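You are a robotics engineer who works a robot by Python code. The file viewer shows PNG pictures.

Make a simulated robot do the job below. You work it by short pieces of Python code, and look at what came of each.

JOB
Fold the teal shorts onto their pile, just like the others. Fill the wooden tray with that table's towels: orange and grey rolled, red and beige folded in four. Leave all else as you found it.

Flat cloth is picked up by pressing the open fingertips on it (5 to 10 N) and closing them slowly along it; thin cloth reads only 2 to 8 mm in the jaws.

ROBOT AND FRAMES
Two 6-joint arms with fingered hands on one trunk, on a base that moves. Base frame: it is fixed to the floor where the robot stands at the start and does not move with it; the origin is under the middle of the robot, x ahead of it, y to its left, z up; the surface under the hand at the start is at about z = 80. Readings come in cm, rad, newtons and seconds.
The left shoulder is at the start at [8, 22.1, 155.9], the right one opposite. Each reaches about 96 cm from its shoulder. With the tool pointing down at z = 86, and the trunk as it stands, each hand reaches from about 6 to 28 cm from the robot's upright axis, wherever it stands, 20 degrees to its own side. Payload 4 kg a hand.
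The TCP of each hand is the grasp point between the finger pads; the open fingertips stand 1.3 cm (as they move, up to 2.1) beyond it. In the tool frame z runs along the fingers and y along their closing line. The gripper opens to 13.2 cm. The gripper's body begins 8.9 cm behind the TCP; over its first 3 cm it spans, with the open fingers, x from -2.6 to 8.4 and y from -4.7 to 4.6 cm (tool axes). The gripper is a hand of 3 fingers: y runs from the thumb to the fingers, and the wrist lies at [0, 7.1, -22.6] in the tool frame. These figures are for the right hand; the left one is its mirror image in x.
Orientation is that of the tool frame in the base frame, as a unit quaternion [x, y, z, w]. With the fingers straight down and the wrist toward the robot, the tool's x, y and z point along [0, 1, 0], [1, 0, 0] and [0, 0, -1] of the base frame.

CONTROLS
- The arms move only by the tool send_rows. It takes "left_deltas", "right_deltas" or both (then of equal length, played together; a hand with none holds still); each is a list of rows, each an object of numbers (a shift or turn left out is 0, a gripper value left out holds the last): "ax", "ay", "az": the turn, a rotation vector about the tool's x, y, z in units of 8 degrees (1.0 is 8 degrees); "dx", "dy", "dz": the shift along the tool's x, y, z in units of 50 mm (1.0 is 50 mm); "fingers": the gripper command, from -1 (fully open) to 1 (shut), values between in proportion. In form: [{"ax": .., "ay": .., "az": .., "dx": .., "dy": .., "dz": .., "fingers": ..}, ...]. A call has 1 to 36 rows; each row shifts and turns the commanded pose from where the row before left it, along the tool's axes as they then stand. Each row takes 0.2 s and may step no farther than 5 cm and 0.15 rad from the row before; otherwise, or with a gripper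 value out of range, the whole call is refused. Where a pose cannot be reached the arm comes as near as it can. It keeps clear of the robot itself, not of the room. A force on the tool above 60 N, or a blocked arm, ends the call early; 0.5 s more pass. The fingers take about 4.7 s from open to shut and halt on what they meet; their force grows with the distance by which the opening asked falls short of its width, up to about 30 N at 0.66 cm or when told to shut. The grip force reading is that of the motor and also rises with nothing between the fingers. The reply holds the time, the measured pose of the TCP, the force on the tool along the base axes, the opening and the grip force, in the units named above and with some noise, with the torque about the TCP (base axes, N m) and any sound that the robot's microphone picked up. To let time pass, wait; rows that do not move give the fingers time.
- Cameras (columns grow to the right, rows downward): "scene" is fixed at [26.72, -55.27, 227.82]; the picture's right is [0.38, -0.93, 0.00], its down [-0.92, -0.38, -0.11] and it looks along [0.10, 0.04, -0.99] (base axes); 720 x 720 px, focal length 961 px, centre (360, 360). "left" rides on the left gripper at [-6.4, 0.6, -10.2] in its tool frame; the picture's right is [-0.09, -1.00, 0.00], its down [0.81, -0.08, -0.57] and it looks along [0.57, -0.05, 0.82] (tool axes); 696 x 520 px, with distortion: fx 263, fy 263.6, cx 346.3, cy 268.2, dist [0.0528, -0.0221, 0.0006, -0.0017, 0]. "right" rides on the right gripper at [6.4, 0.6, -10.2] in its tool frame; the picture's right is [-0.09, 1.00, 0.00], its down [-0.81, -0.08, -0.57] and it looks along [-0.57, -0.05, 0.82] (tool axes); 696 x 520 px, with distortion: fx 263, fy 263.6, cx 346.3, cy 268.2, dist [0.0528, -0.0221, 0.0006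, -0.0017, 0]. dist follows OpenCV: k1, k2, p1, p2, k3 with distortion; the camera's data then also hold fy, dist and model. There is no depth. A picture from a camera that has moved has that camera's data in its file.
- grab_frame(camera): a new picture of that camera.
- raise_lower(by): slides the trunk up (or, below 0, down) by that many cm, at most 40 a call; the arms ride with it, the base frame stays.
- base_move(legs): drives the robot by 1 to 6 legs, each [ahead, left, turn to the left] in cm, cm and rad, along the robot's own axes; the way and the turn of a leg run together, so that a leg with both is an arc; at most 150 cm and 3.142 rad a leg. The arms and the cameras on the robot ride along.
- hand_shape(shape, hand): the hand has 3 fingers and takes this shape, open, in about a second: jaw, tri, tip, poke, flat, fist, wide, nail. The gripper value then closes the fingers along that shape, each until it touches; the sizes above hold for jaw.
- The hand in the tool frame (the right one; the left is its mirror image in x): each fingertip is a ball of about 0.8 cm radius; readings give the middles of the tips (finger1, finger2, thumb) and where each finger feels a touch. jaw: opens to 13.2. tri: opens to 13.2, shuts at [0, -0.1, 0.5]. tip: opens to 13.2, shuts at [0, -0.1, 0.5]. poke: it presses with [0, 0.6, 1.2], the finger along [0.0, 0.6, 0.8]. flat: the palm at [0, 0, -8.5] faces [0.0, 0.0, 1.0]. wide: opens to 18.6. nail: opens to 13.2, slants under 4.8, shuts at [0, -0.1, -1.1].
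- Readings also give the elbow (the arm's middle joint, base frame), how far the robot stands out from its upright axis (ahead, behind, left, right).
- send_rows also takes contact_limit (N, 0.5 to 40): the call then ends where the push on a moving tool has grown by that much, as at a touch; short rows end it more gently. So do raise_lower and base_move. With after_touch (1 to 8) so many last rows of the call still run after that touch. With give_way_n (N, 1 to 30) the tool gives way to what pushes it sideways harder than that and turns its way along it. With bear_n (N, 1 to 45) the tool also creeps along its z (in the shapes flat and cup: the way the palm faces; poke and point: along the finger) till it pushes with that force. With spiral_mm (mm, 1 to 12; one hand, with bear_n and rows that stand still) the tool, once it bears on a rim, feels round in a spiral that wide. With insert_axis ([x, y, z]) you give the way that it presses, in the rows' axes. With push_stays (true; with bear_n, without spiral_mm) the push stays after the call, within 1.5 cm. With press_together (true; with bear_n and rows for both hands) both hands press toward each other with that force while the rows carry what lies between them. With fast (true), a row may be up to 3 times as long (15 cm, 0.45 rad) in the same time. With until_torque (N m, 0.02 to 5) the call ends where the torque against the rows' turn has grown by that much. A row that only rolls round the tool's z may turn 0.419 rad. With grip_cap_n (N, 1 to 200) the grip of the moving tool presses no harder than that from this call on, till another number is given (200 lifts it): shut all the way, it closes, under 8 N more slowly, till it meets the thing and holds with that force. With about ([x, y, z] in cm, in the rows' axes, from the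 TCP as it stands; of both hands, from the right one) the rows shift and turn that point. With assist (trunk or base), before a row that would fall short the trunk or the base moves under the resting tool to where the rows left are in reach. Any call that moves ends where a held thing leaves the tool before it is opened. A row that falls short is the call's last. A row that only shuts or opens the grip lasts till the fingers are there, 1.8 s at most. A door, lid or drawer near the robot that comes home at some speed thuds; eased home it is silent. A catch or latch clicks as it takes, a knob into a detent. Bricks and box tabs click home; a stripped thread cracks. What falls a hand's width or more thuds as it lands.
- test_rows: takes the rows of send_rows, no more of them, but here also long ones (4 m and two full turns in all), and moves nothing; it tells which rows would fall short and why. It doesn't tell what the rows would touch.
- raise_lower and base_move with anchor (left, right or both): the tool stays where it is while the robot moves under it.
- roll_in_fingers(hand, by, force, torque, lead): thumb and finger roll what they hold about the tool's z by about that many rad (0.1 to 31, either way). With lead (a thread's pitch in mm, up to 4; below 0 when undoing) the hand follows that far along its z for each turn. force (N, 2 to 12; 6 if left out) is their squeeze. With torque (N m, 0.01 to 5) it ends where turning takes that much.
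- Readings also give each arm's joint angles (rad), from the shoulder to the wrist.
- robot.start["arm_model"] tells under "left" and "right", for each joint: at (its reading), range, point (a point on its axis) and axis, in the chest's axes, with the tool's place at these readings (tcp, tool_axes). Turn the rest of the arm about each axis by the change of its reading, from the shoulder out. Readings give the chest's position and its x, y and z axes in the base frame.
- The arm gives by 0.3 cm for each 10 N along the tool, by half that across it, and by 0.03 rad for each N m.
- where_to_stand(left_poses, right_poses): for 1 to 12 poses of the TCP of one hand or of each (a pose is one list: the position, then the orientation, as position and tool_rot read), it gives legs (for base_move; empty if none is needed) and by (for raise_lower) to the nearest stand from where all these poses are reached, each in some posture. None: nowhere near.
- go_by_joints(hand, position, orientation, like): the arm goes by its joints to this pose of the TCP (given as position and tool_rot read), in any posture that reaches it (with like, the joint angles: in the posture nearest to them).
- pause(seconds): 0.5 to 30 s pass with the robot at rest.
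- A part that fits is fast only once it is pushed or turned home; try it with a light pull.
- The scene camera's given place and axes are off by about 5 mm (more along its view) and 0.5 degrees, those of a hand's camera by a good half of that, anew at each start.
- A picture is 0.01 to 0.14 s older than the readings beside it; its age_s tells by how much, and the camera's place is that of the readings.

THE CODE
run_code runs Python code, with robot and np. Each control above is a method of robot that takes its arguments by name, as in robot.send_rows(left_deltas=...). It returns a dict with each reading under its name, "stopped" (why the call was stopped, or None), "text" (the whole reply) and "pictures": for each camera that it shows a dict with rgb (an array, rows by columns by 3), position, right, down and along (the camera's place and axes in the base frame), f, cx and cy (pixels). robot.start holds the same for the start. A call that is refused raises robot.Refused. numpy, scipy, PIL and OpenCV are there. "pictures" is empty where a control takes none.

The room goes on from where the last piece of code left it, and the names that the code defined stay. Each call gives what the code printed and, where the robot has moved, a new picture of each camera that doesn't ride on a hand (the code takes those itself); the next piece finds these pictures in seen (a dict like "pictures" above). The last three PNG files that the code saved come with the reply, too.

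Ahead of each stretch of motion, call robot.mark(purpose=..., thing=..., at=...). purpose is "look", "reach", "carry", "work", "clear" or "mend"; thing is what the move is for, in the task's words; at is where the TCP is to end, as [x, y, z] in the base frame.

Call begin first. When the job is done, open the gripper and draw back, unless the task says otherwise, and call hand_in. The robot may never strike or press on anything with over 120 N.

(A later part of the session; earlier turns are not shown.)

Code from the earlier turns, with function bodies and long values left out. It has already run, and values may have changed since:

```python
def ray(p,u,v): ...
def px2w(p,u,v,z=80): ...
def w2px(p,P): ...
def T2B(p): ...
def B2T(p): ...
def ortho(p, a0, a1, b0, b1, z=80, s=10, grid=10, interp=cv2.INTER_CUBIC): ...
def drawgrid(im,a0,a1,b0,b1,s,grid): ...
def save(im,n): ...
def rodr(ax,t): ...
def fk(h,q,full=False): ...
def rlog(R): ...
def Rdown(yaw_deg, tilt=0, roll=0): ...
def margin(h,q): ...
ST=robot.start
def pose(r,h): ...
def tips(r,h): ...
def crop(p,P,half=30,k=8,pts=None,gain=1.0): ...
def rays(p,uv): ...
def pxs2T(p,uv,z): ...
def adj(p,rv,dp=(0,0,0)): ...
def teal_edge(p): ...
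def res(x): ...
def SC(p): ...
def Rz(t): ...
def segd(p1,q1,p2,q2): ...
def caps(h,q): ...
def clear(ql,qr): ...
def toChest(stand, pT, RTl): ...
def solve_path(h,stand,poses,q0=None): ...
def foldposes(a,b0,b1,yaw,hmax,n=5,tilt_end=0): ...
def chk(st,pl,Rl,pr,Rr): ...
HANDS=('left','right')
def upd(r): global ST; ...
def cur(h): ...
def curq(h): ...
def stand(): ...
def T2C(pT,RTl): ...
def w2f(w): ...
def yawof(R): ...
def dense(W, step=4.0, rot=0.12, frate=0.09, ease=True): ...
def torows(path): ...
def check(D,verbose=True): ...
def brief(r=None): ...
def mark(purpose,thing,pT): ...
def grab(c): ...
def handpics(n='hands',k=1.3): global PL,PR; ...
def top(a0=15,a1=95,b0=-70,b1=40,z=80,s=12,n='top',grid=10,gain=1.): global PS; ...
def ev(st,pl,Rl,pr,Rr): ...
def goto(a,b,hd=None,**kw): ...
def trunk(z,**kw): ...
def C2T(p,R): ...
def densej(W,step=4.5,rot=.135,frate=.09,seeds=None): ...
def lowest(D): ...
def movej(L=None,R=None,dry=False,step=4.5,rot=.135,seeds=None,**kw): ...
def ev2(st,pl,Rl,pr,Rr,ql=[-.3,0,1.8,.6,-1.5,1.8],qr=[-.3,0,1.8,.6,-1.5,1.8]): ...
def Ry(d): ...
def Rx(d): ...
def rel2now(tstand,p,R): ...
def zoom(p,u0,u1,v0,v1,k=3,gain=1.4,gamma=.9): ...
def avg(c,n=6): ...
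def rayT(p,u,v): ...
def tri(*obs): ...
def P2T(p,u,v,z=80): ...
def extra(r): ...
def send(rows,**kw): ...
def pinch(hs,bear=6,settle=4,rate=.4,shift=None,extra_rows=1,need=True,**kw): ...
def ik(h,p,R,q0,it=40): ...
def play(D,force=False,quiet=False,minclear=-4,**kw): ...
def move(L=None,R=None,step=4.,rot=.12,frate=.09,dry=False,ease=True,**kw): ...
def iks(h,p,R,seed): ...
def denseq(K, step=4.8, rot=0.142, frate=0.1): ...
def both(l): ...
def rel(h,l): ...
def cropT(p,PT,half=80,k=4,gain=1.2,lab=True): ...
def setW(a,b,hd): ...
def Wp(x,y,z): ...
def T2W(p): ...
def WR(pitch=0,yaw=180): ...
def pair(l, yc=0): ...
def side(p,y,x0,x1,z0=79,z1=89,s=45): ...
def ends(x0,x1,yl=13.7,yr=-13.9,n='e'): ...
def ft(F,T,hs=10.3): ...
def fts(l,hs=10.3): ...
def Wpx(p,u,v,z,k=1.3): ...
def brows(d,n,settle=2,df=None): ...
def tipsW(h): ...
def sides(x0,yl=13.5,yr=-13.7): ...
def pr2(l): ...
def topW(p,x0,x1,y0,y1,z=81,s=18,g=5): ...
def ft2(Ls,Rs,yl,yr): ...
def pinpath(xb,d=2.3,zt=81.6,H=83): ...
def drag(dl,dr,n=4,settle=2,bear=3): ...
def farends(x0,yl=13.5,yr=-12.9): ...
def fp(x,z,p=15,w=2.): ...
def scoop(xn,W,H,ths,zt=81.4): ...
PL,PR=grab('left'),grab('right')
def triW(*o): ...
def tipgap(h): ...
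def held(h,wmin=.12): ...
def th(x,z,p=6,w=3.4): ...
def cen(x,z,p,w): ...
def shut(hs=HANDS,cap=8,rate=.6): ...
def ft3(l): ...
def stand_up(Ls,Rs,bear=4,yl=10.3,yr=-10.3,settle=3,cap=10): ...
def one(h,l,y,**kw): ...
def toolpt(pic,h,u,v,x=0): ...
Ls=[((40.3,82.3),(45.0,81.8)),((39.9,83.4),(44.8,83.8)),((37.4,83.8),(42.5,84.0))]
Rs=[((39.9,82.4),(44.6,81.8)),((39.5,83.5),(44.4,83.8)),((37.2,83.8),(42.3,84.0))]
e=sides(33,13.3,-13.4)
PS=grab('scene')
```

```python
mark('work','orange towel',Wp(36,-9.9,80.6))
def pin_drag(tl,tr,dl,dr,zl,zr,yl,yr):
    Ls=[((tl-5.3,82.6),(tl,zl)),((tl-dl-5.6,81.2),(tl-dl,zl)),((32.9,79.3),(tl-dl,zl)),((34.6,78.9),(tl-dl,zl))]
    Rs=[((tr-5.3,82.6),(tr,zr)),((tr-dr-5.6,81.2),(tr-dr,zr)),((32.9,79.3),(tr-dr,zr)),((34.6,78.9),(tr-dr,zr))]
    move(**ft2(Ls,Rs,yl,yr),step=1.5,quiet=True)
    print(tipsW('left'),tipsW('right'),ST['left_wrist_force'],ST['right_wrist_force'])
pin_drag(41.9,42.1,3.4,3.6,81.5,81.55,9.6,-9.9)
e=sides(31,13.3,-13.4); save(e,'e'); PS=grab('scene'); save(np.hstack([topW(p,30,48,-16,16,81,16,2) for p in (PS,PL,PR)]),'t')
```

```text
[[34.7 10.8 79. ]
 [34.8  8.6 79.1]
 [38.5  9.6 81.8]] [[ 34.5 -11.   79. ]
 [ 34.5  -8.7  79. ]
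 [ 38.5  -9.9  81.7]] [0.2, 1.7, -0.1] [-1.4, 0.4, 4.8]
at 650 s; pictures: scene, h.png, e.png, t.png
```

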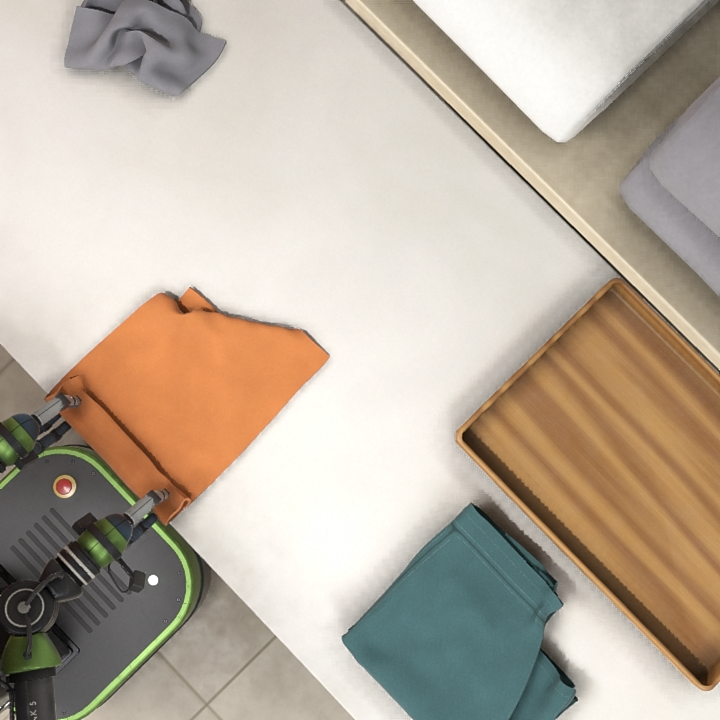

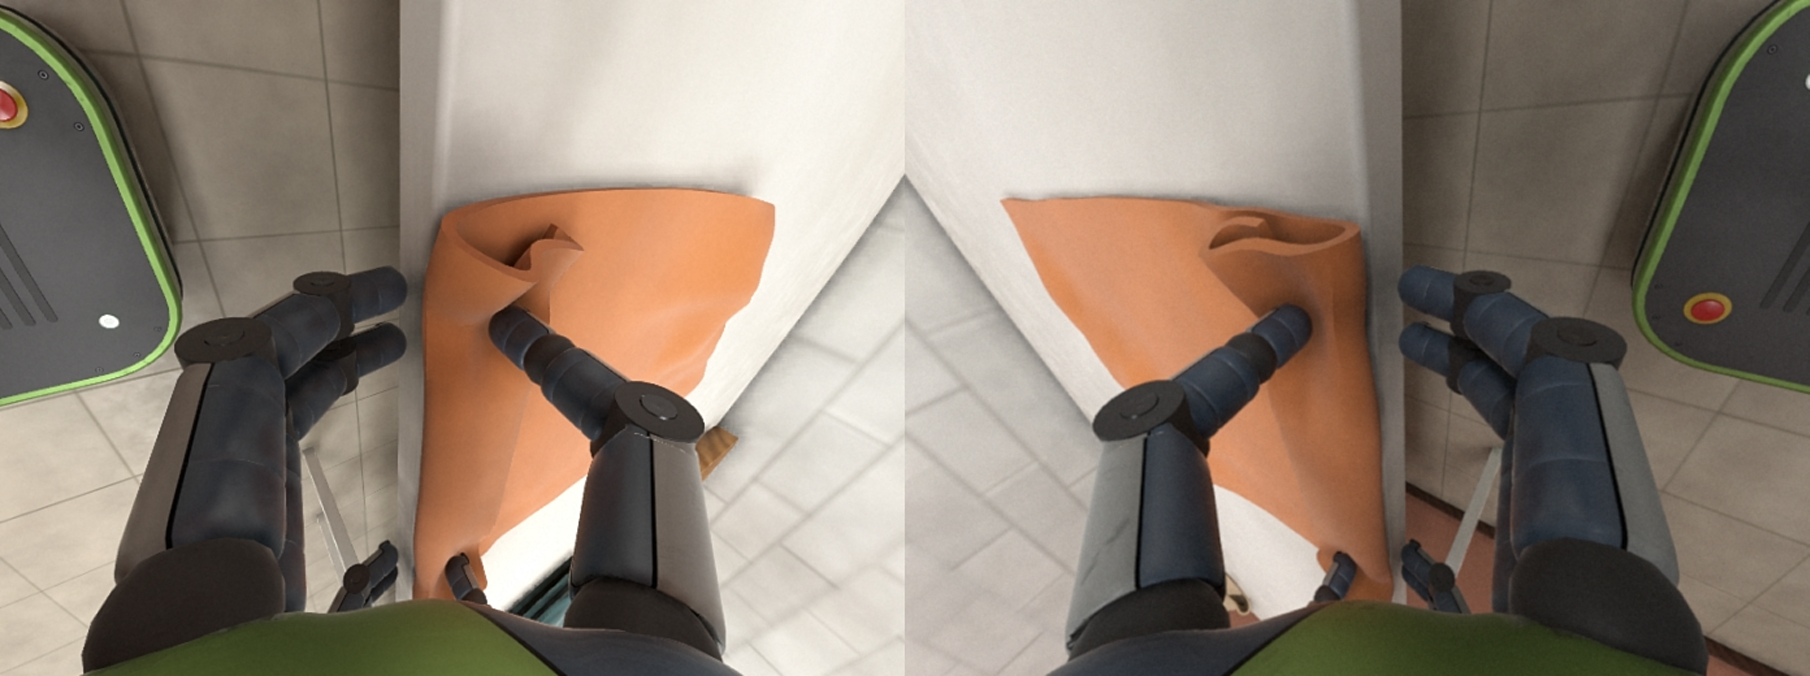

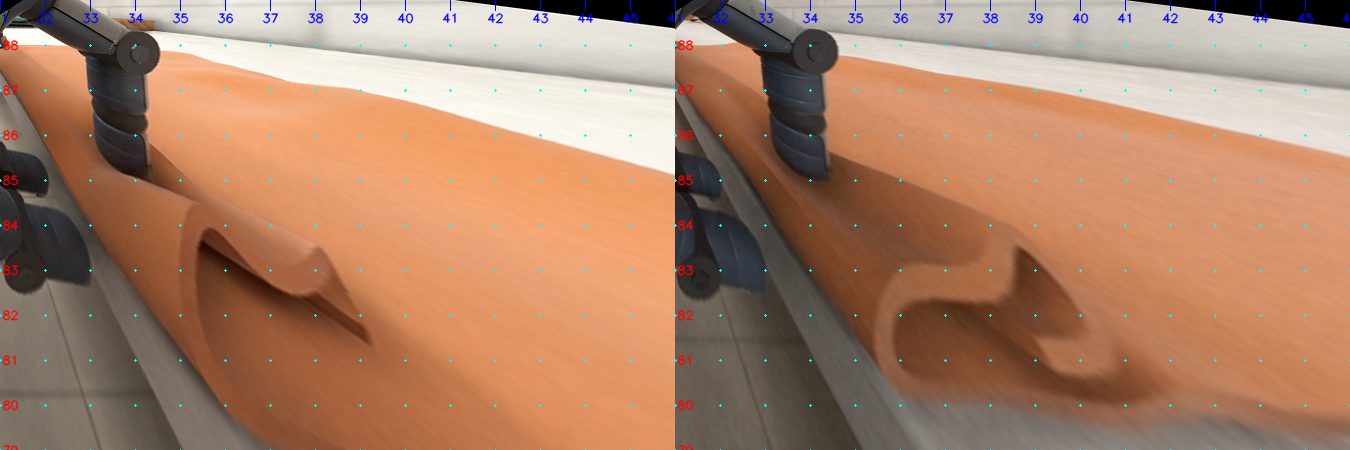

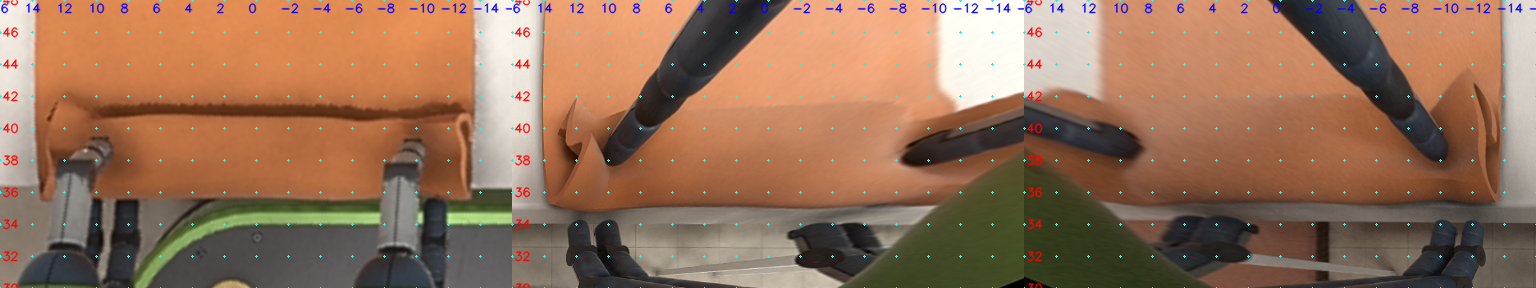

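```python
def lift_pinch(tl,tr,zl,zr,yl,yr,gap=1.7,up=.65,cap=8):
    S=lambda t,z:[((35.0,79.6),(t,z)),((35.15,80.5),(t,z)),((35.15+.42*(t-gap-35.15),z+.05),(t,z)),((t-gap,z+up),(t,z))]
    move(**ft2(S(tl,zl),S(tr,zr),yl,yr),step=1.2,quiet=True,frate=.07,grip_cap_n=cap)
    shut(cap=cap)
    for h in HANDS: held(h)
mark('work','orange towel',Wp(44.8,-9.95,83.1))
lift_pinch(38.5,38.5,81.5,81.55,9.6,-9.9)
handpics('h0')
move(**pr2([(38.7,38.7,83.5,-30,9.62,-9.92),(41,41,83.9,-42,9.65,-9.95)]),step=1.5,quiet=True)
e=sides(33,13.3,-13.4); save(e,'e'); PS=grab('scene'); save(np.hstack([topW(p,32,50,-16,16,81.5,16,2) for p in (PS,PL,PR)]),'t')
```

```text
L [20.3 -3.9 82.3] yaw 180 z [-0.35  0.   -0.94] w 1.09 g 8.5 F [ 1.3 -0.1  2.8] tipz [82.3 82.4 81.8]
R [ 20.4 -23.4  82.4] yaw -180 z [-0.36  0.01 -0.93] w 1.05 g 8.3 F [ 0.5 -0.7  3.4] tipz [82.4 82.4 81.9]
t 653.6 stand [-17.6 -14.4   0.1 138.5] stopped: None
[2.13, 2.0]
at 656 s; pictures: scene, h.png, e.png, t.png
```

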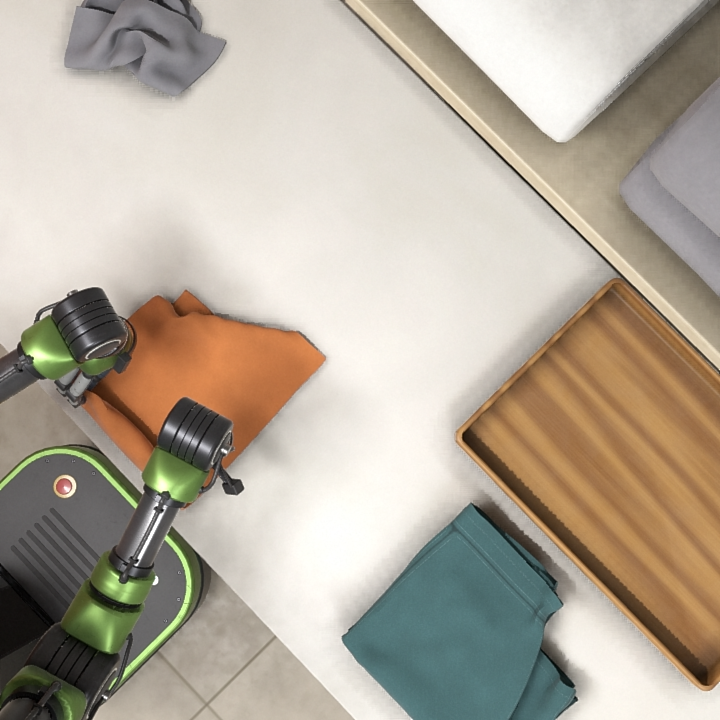

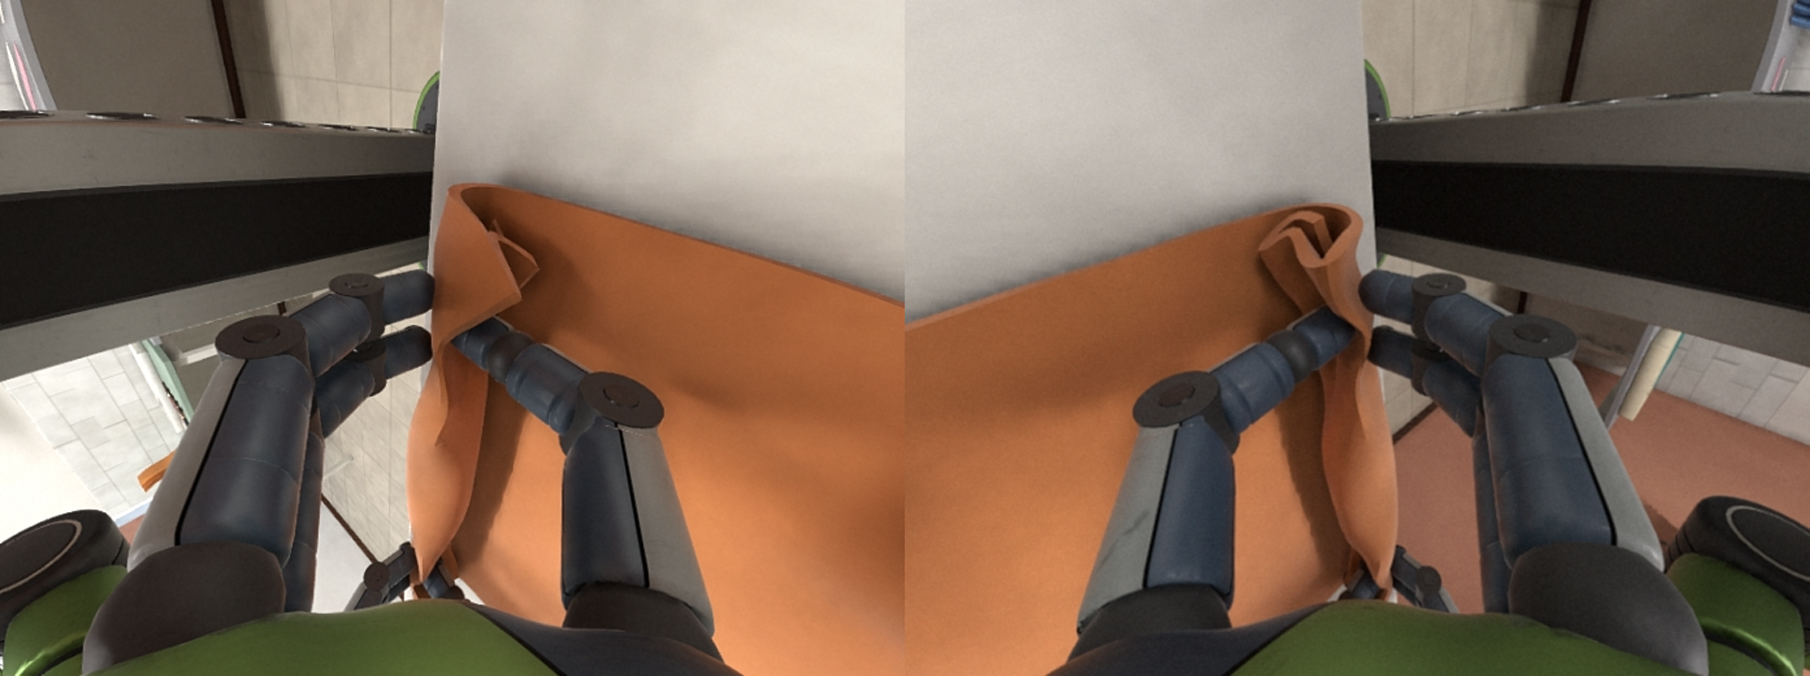

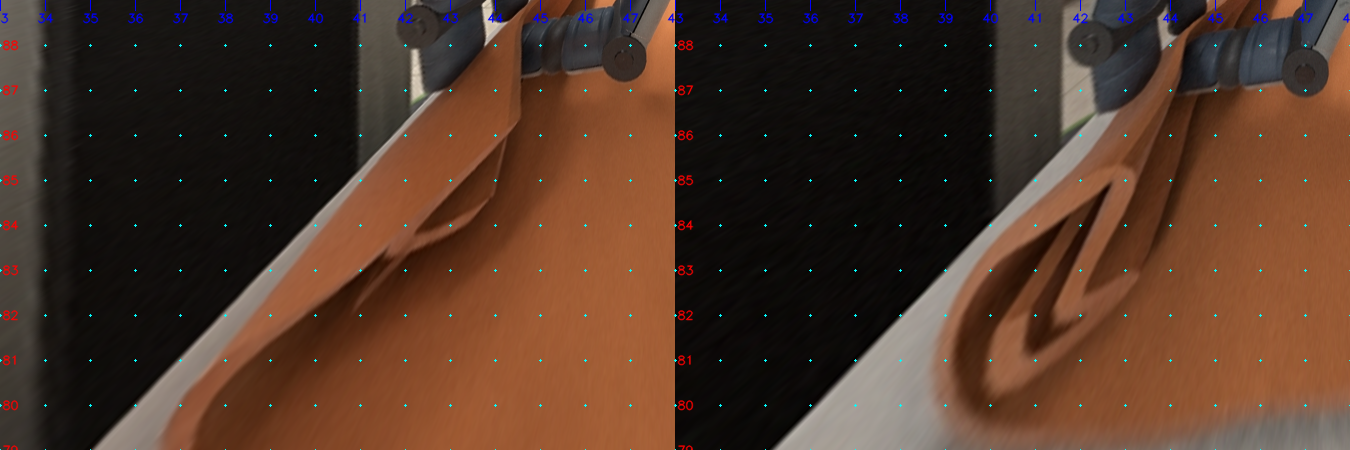

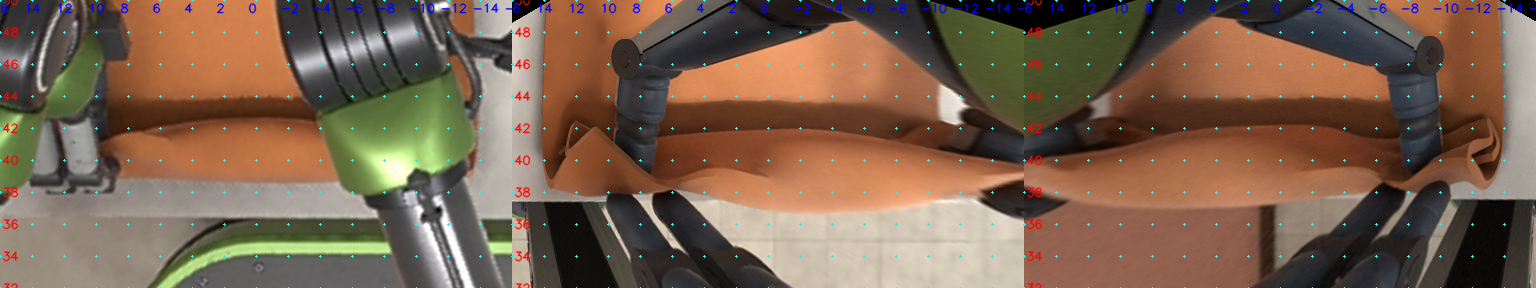

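```python
mark('work','orange towel',Wp(44,-9.95,83))
move(**pr2([(41.9,41.9,83.2,-52,9.65,-9.95),(44,44,82.95,-58,9.65,-9.95)]),step=1.2,quiet=True)
print(tipsW('left'),tipsW('right'))
e=sides(35,13.3,-13.2); save(e,'e'); PS=grab('scene'); save(np.hstack([topW(p,34,52,-16,16,81.5,16,2) for p in (PS,PL,PR)]),'t')
```

```text
[[42.9 10.9 83.6]
 [43.1  8.5 83.7]
 [44.4  9.6 82.1]] [[ 43.  -11.2  83.6]
 [ 43.1  -8.8  83.5]
 [ 44.3 -10.   82.2]]
at 657 s; pictures: scene, h.png, e.png, t.png
```

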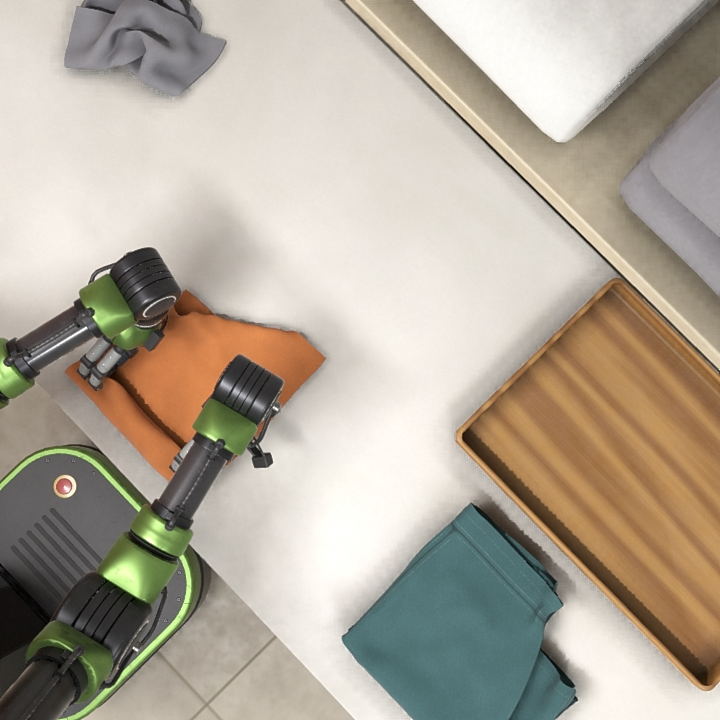

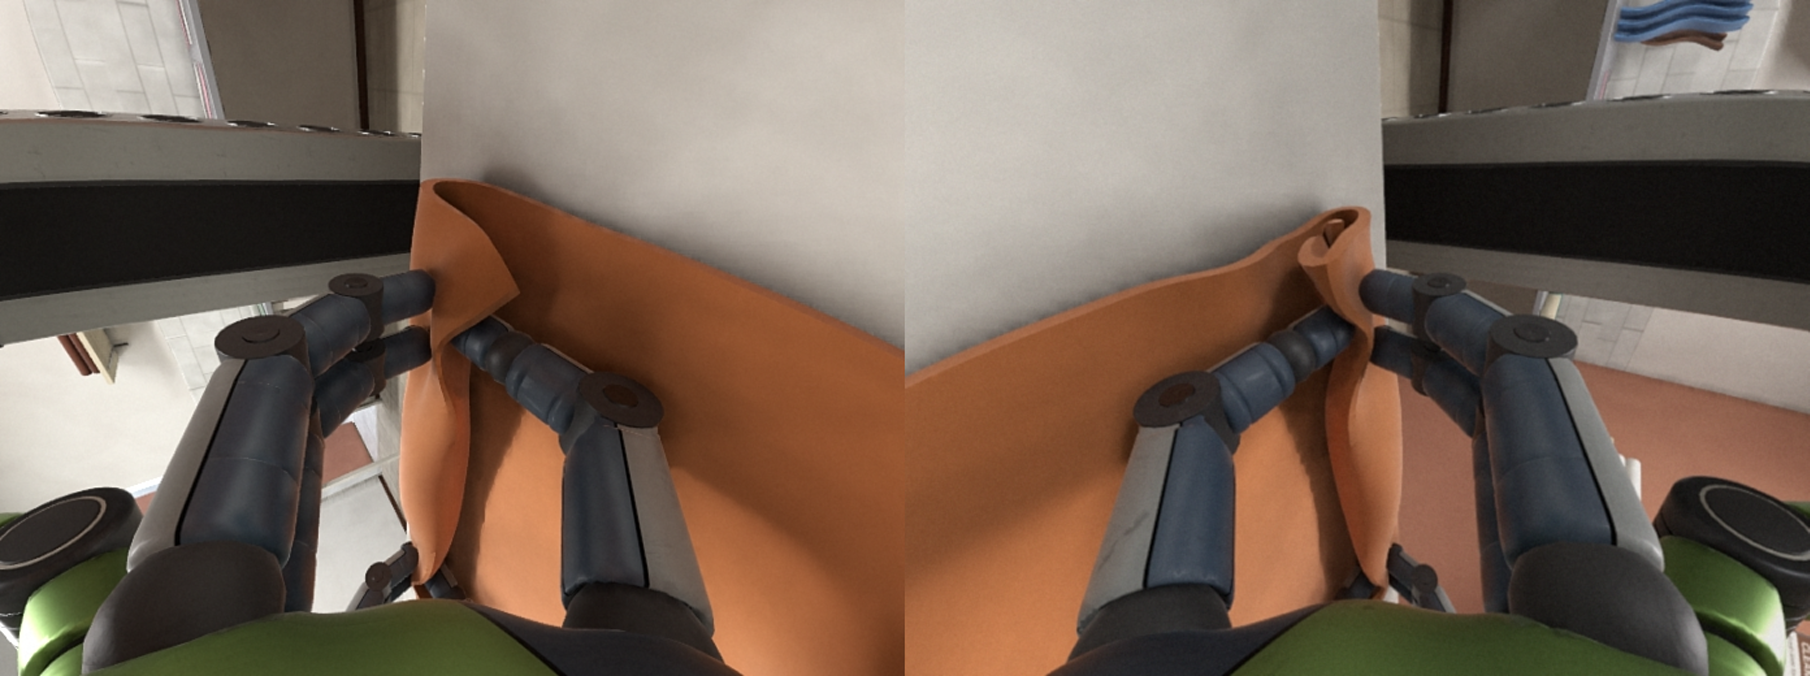

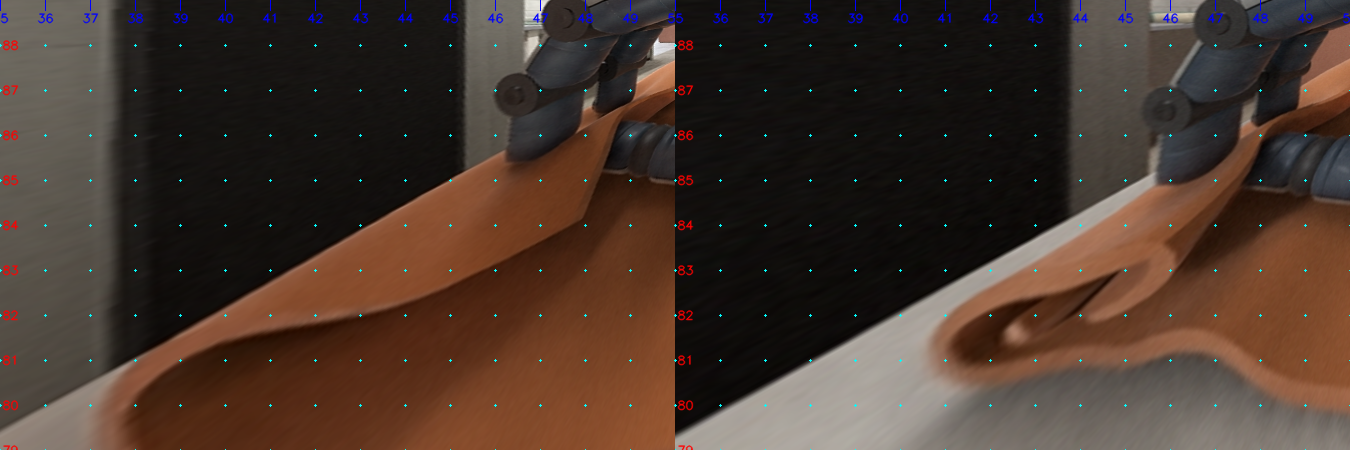

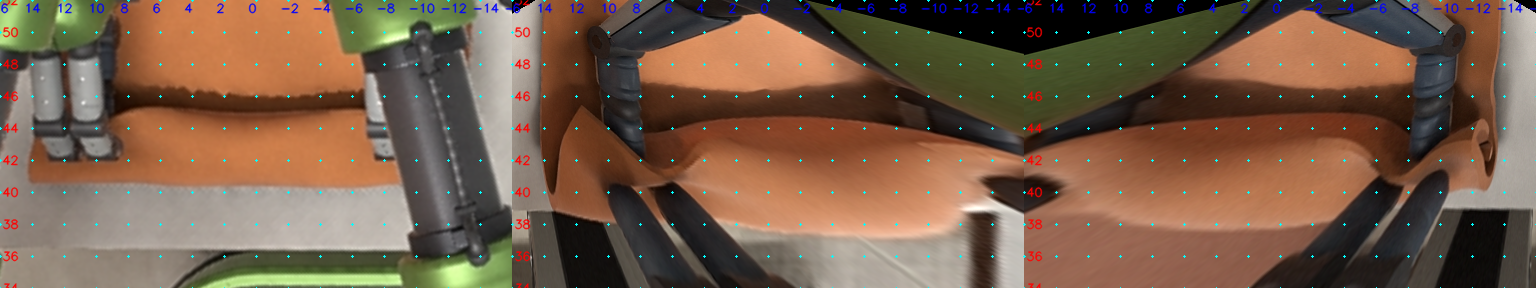

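```python
def let_go(x,yl,yr,zf=82.3,dx=0,top=84.2,back=1.2):
    S=lambda x:[((x-.8,83.3),(x+.9,81.8)),((x-.8,zf),(x+2.2,81.7)),((x-.8,zf),(x+3.6,81.8)),((x-1.2,zf+1.2),(x+3.3,top-.2)),((x-3.9,top-.1),(x+back,top))]
    move(**ft2(S(x),S(x+dx),yl,yr),step=1.6,quiet=True)
mark('work','orange towel',Wp(42.6,-9.95,84.5))
let_go(44,9.65,-9.95,back=.6)
e=sides(35,13.3,-13.2); save(e,'e'); PS=grab('scene'); save(np.hstack([topW(p,34,52,-16,16,81.5,16,2) for p in (PS,PL,PR)]),'t')
```

```text
at 661 s; pictures: scene, h.png, e.png, t.png
```

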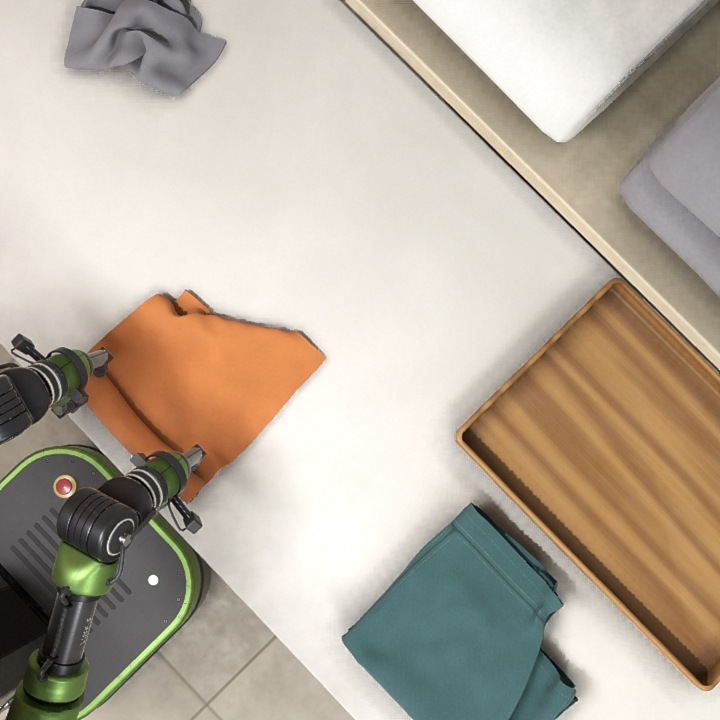

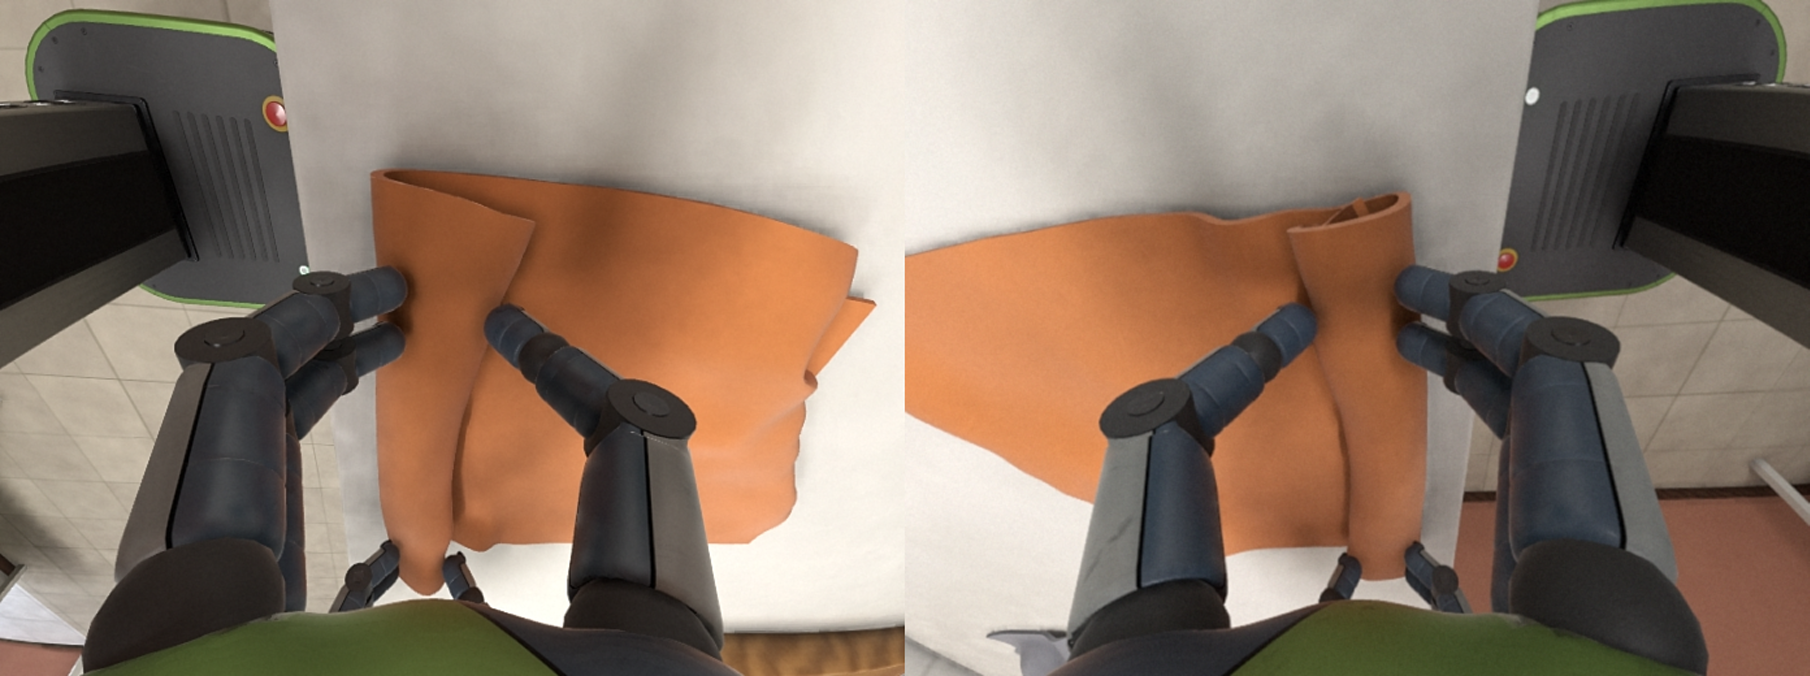

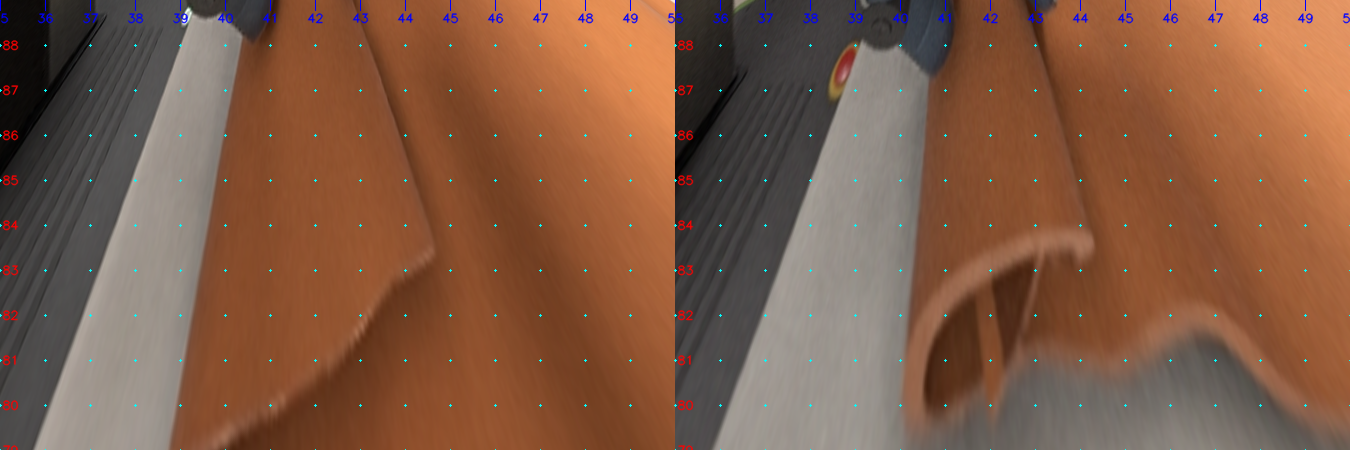

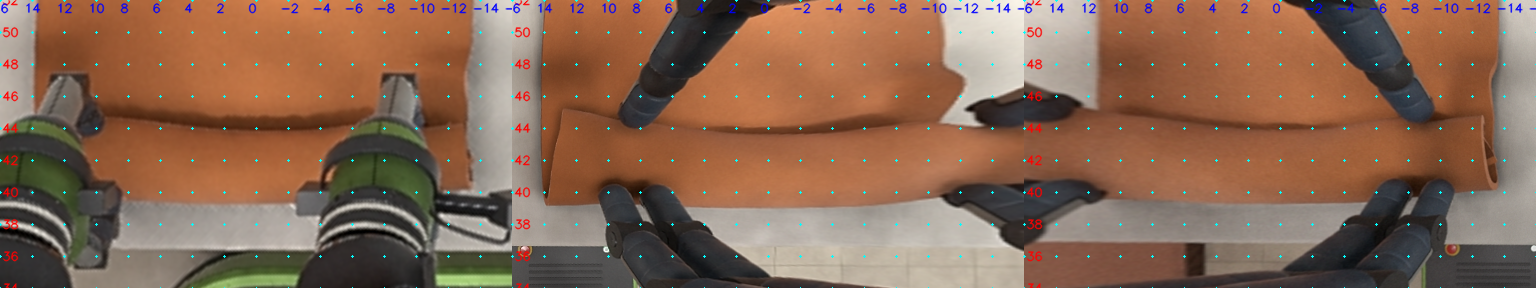

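```python
mark('work','orange towel',Wp(48,-9.95,84.2))
S=[fp(39.6,83.3,12,2.9),fp(41.3,83.45,18,2.6),fp(43.5,83.5,18,2.6),fp(46.3,83.3,18,2.6)]
move(**ft2(S,S,9.65,-9.95),step=1.2,quiet=True)
print(tipsW('left'),tipsW('right'),ST['left_wrist_force'],ST['right_wrist_force'])
e=sides(37,13.3,-13.2); save(e,'e'); PS=grab('scene'); save(np.hstack([topW(p,36,56,-16,16,81.5,16,2) for p in (PS,PL,PR)]),'t')
```

```text
[[46.3 10.9 83.3]
 [46.4  8.4 83.3]
 [50.4  9.7 84.7]] [[ 46.2 -11.2  83.2]
 [ 46.3  -8.8  83.1]
 [ 50.4  -9.9  84.6]] [0.3, 0.4, -1.3] [-1.1, 1.4, 2.3]
at 663 s; pictures: scene, h.png, e.png, t.png
```

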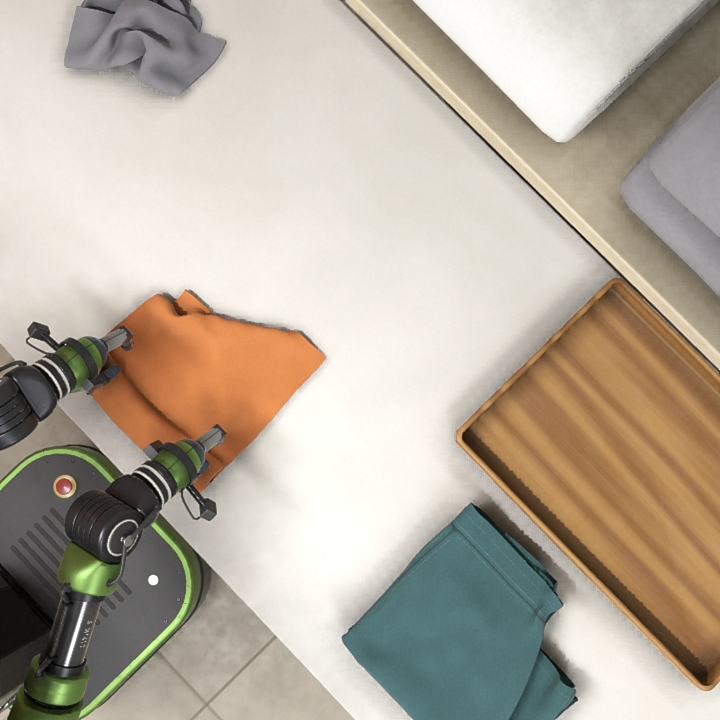

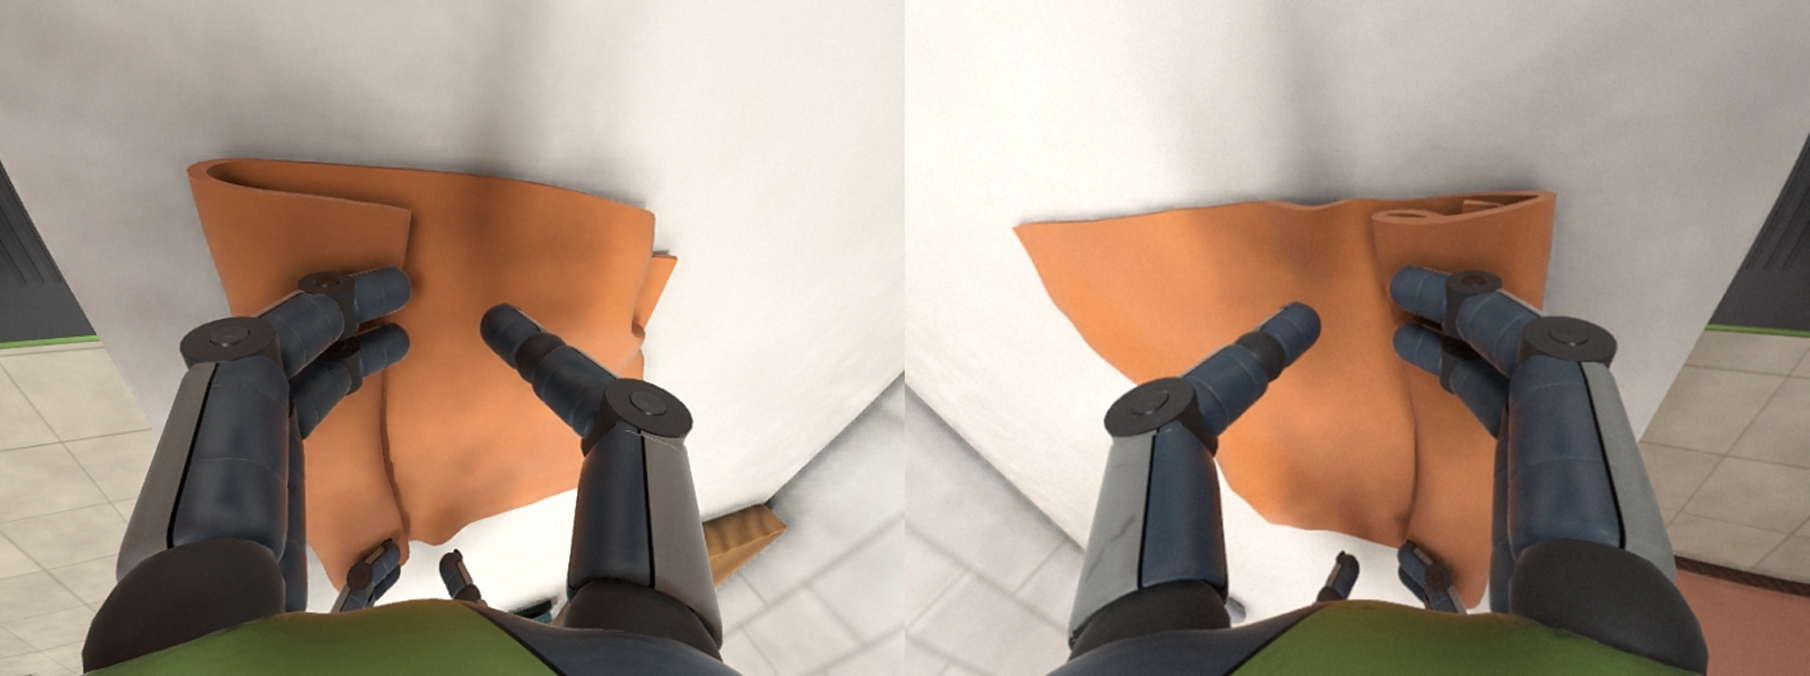

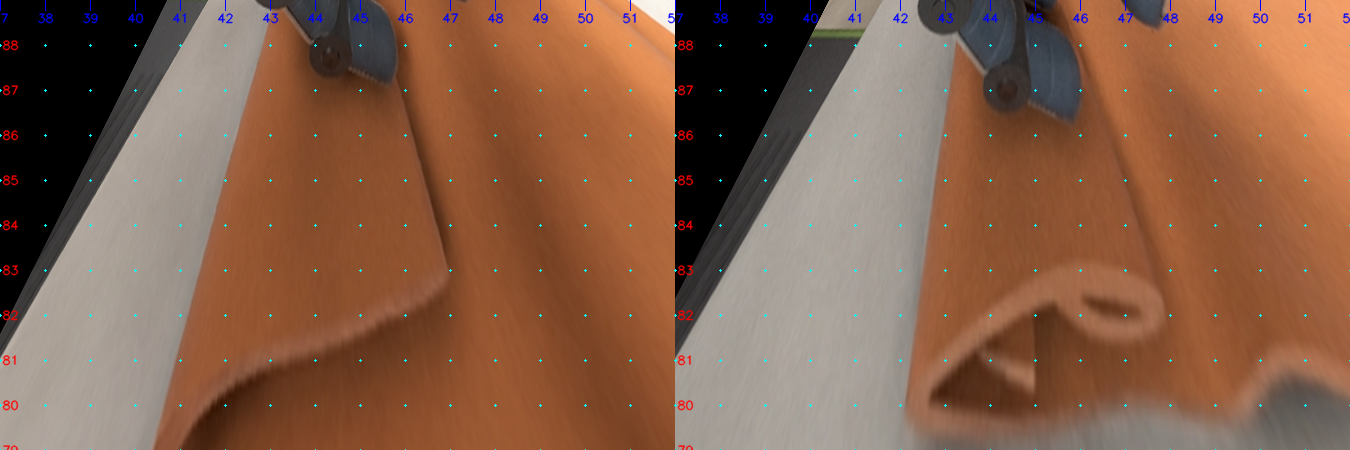

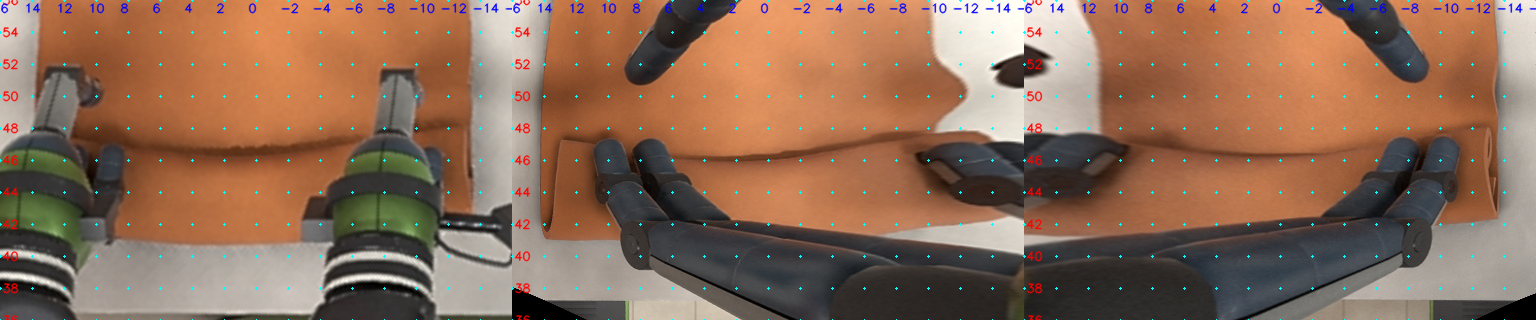

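```python
def pin_drag(tl,tr,dl,dr,zl,zr,yl,yr,pre=None,span=5.3):
    S=lambda t,d,z:(pre(t) if pre else [])+[((t-span,z+1.1),(t,z)),((t-d-span-.3,81.3),(t-d,z)),((32.9,79.3),(t-d,z)),((34.6,78.9),(t-d,z))]
    move(**ft2(S(tl,dl,zl),S(tr,dr,zr),yl,yr),step=1.8,quiet=True)
    print(tipsW('left'),tipsW('right'),ST['left_wrist_force'],ST['right_wrist_force'])
mark('work','orange towel',Wp(36,-9.9,80.6))
pin_drag(44.5,45.3,6.1,6.9,81.6,81.65,9.6,-9.9,pre=lambda t:[((44.5,85),(49,85.8)),((t-5,84.8),(t,84.8))])
e=sides(31,13.3,-13.2); save(e,'e'); PS=grab('scene'); save(np.hstack([topW(p,30,48,-16,16,81,16,2) for p in (PS,PL,PR)]),'t')
```

```text
[[34.6 10.8 79.1]
 [34.8  8.3 79.2]
 [38.4  9.6 81.8]] [[ 34.7 -10.9  78.9]
 [ 34.7  -8.6  79.1]
 [ 38.4  -9.9  82. ]] [-0.1, 1.5, 0.2] [-1.0, 0.9, 5.8]
at 667 s; pictures: scene, h.png, e.png, t.png
```

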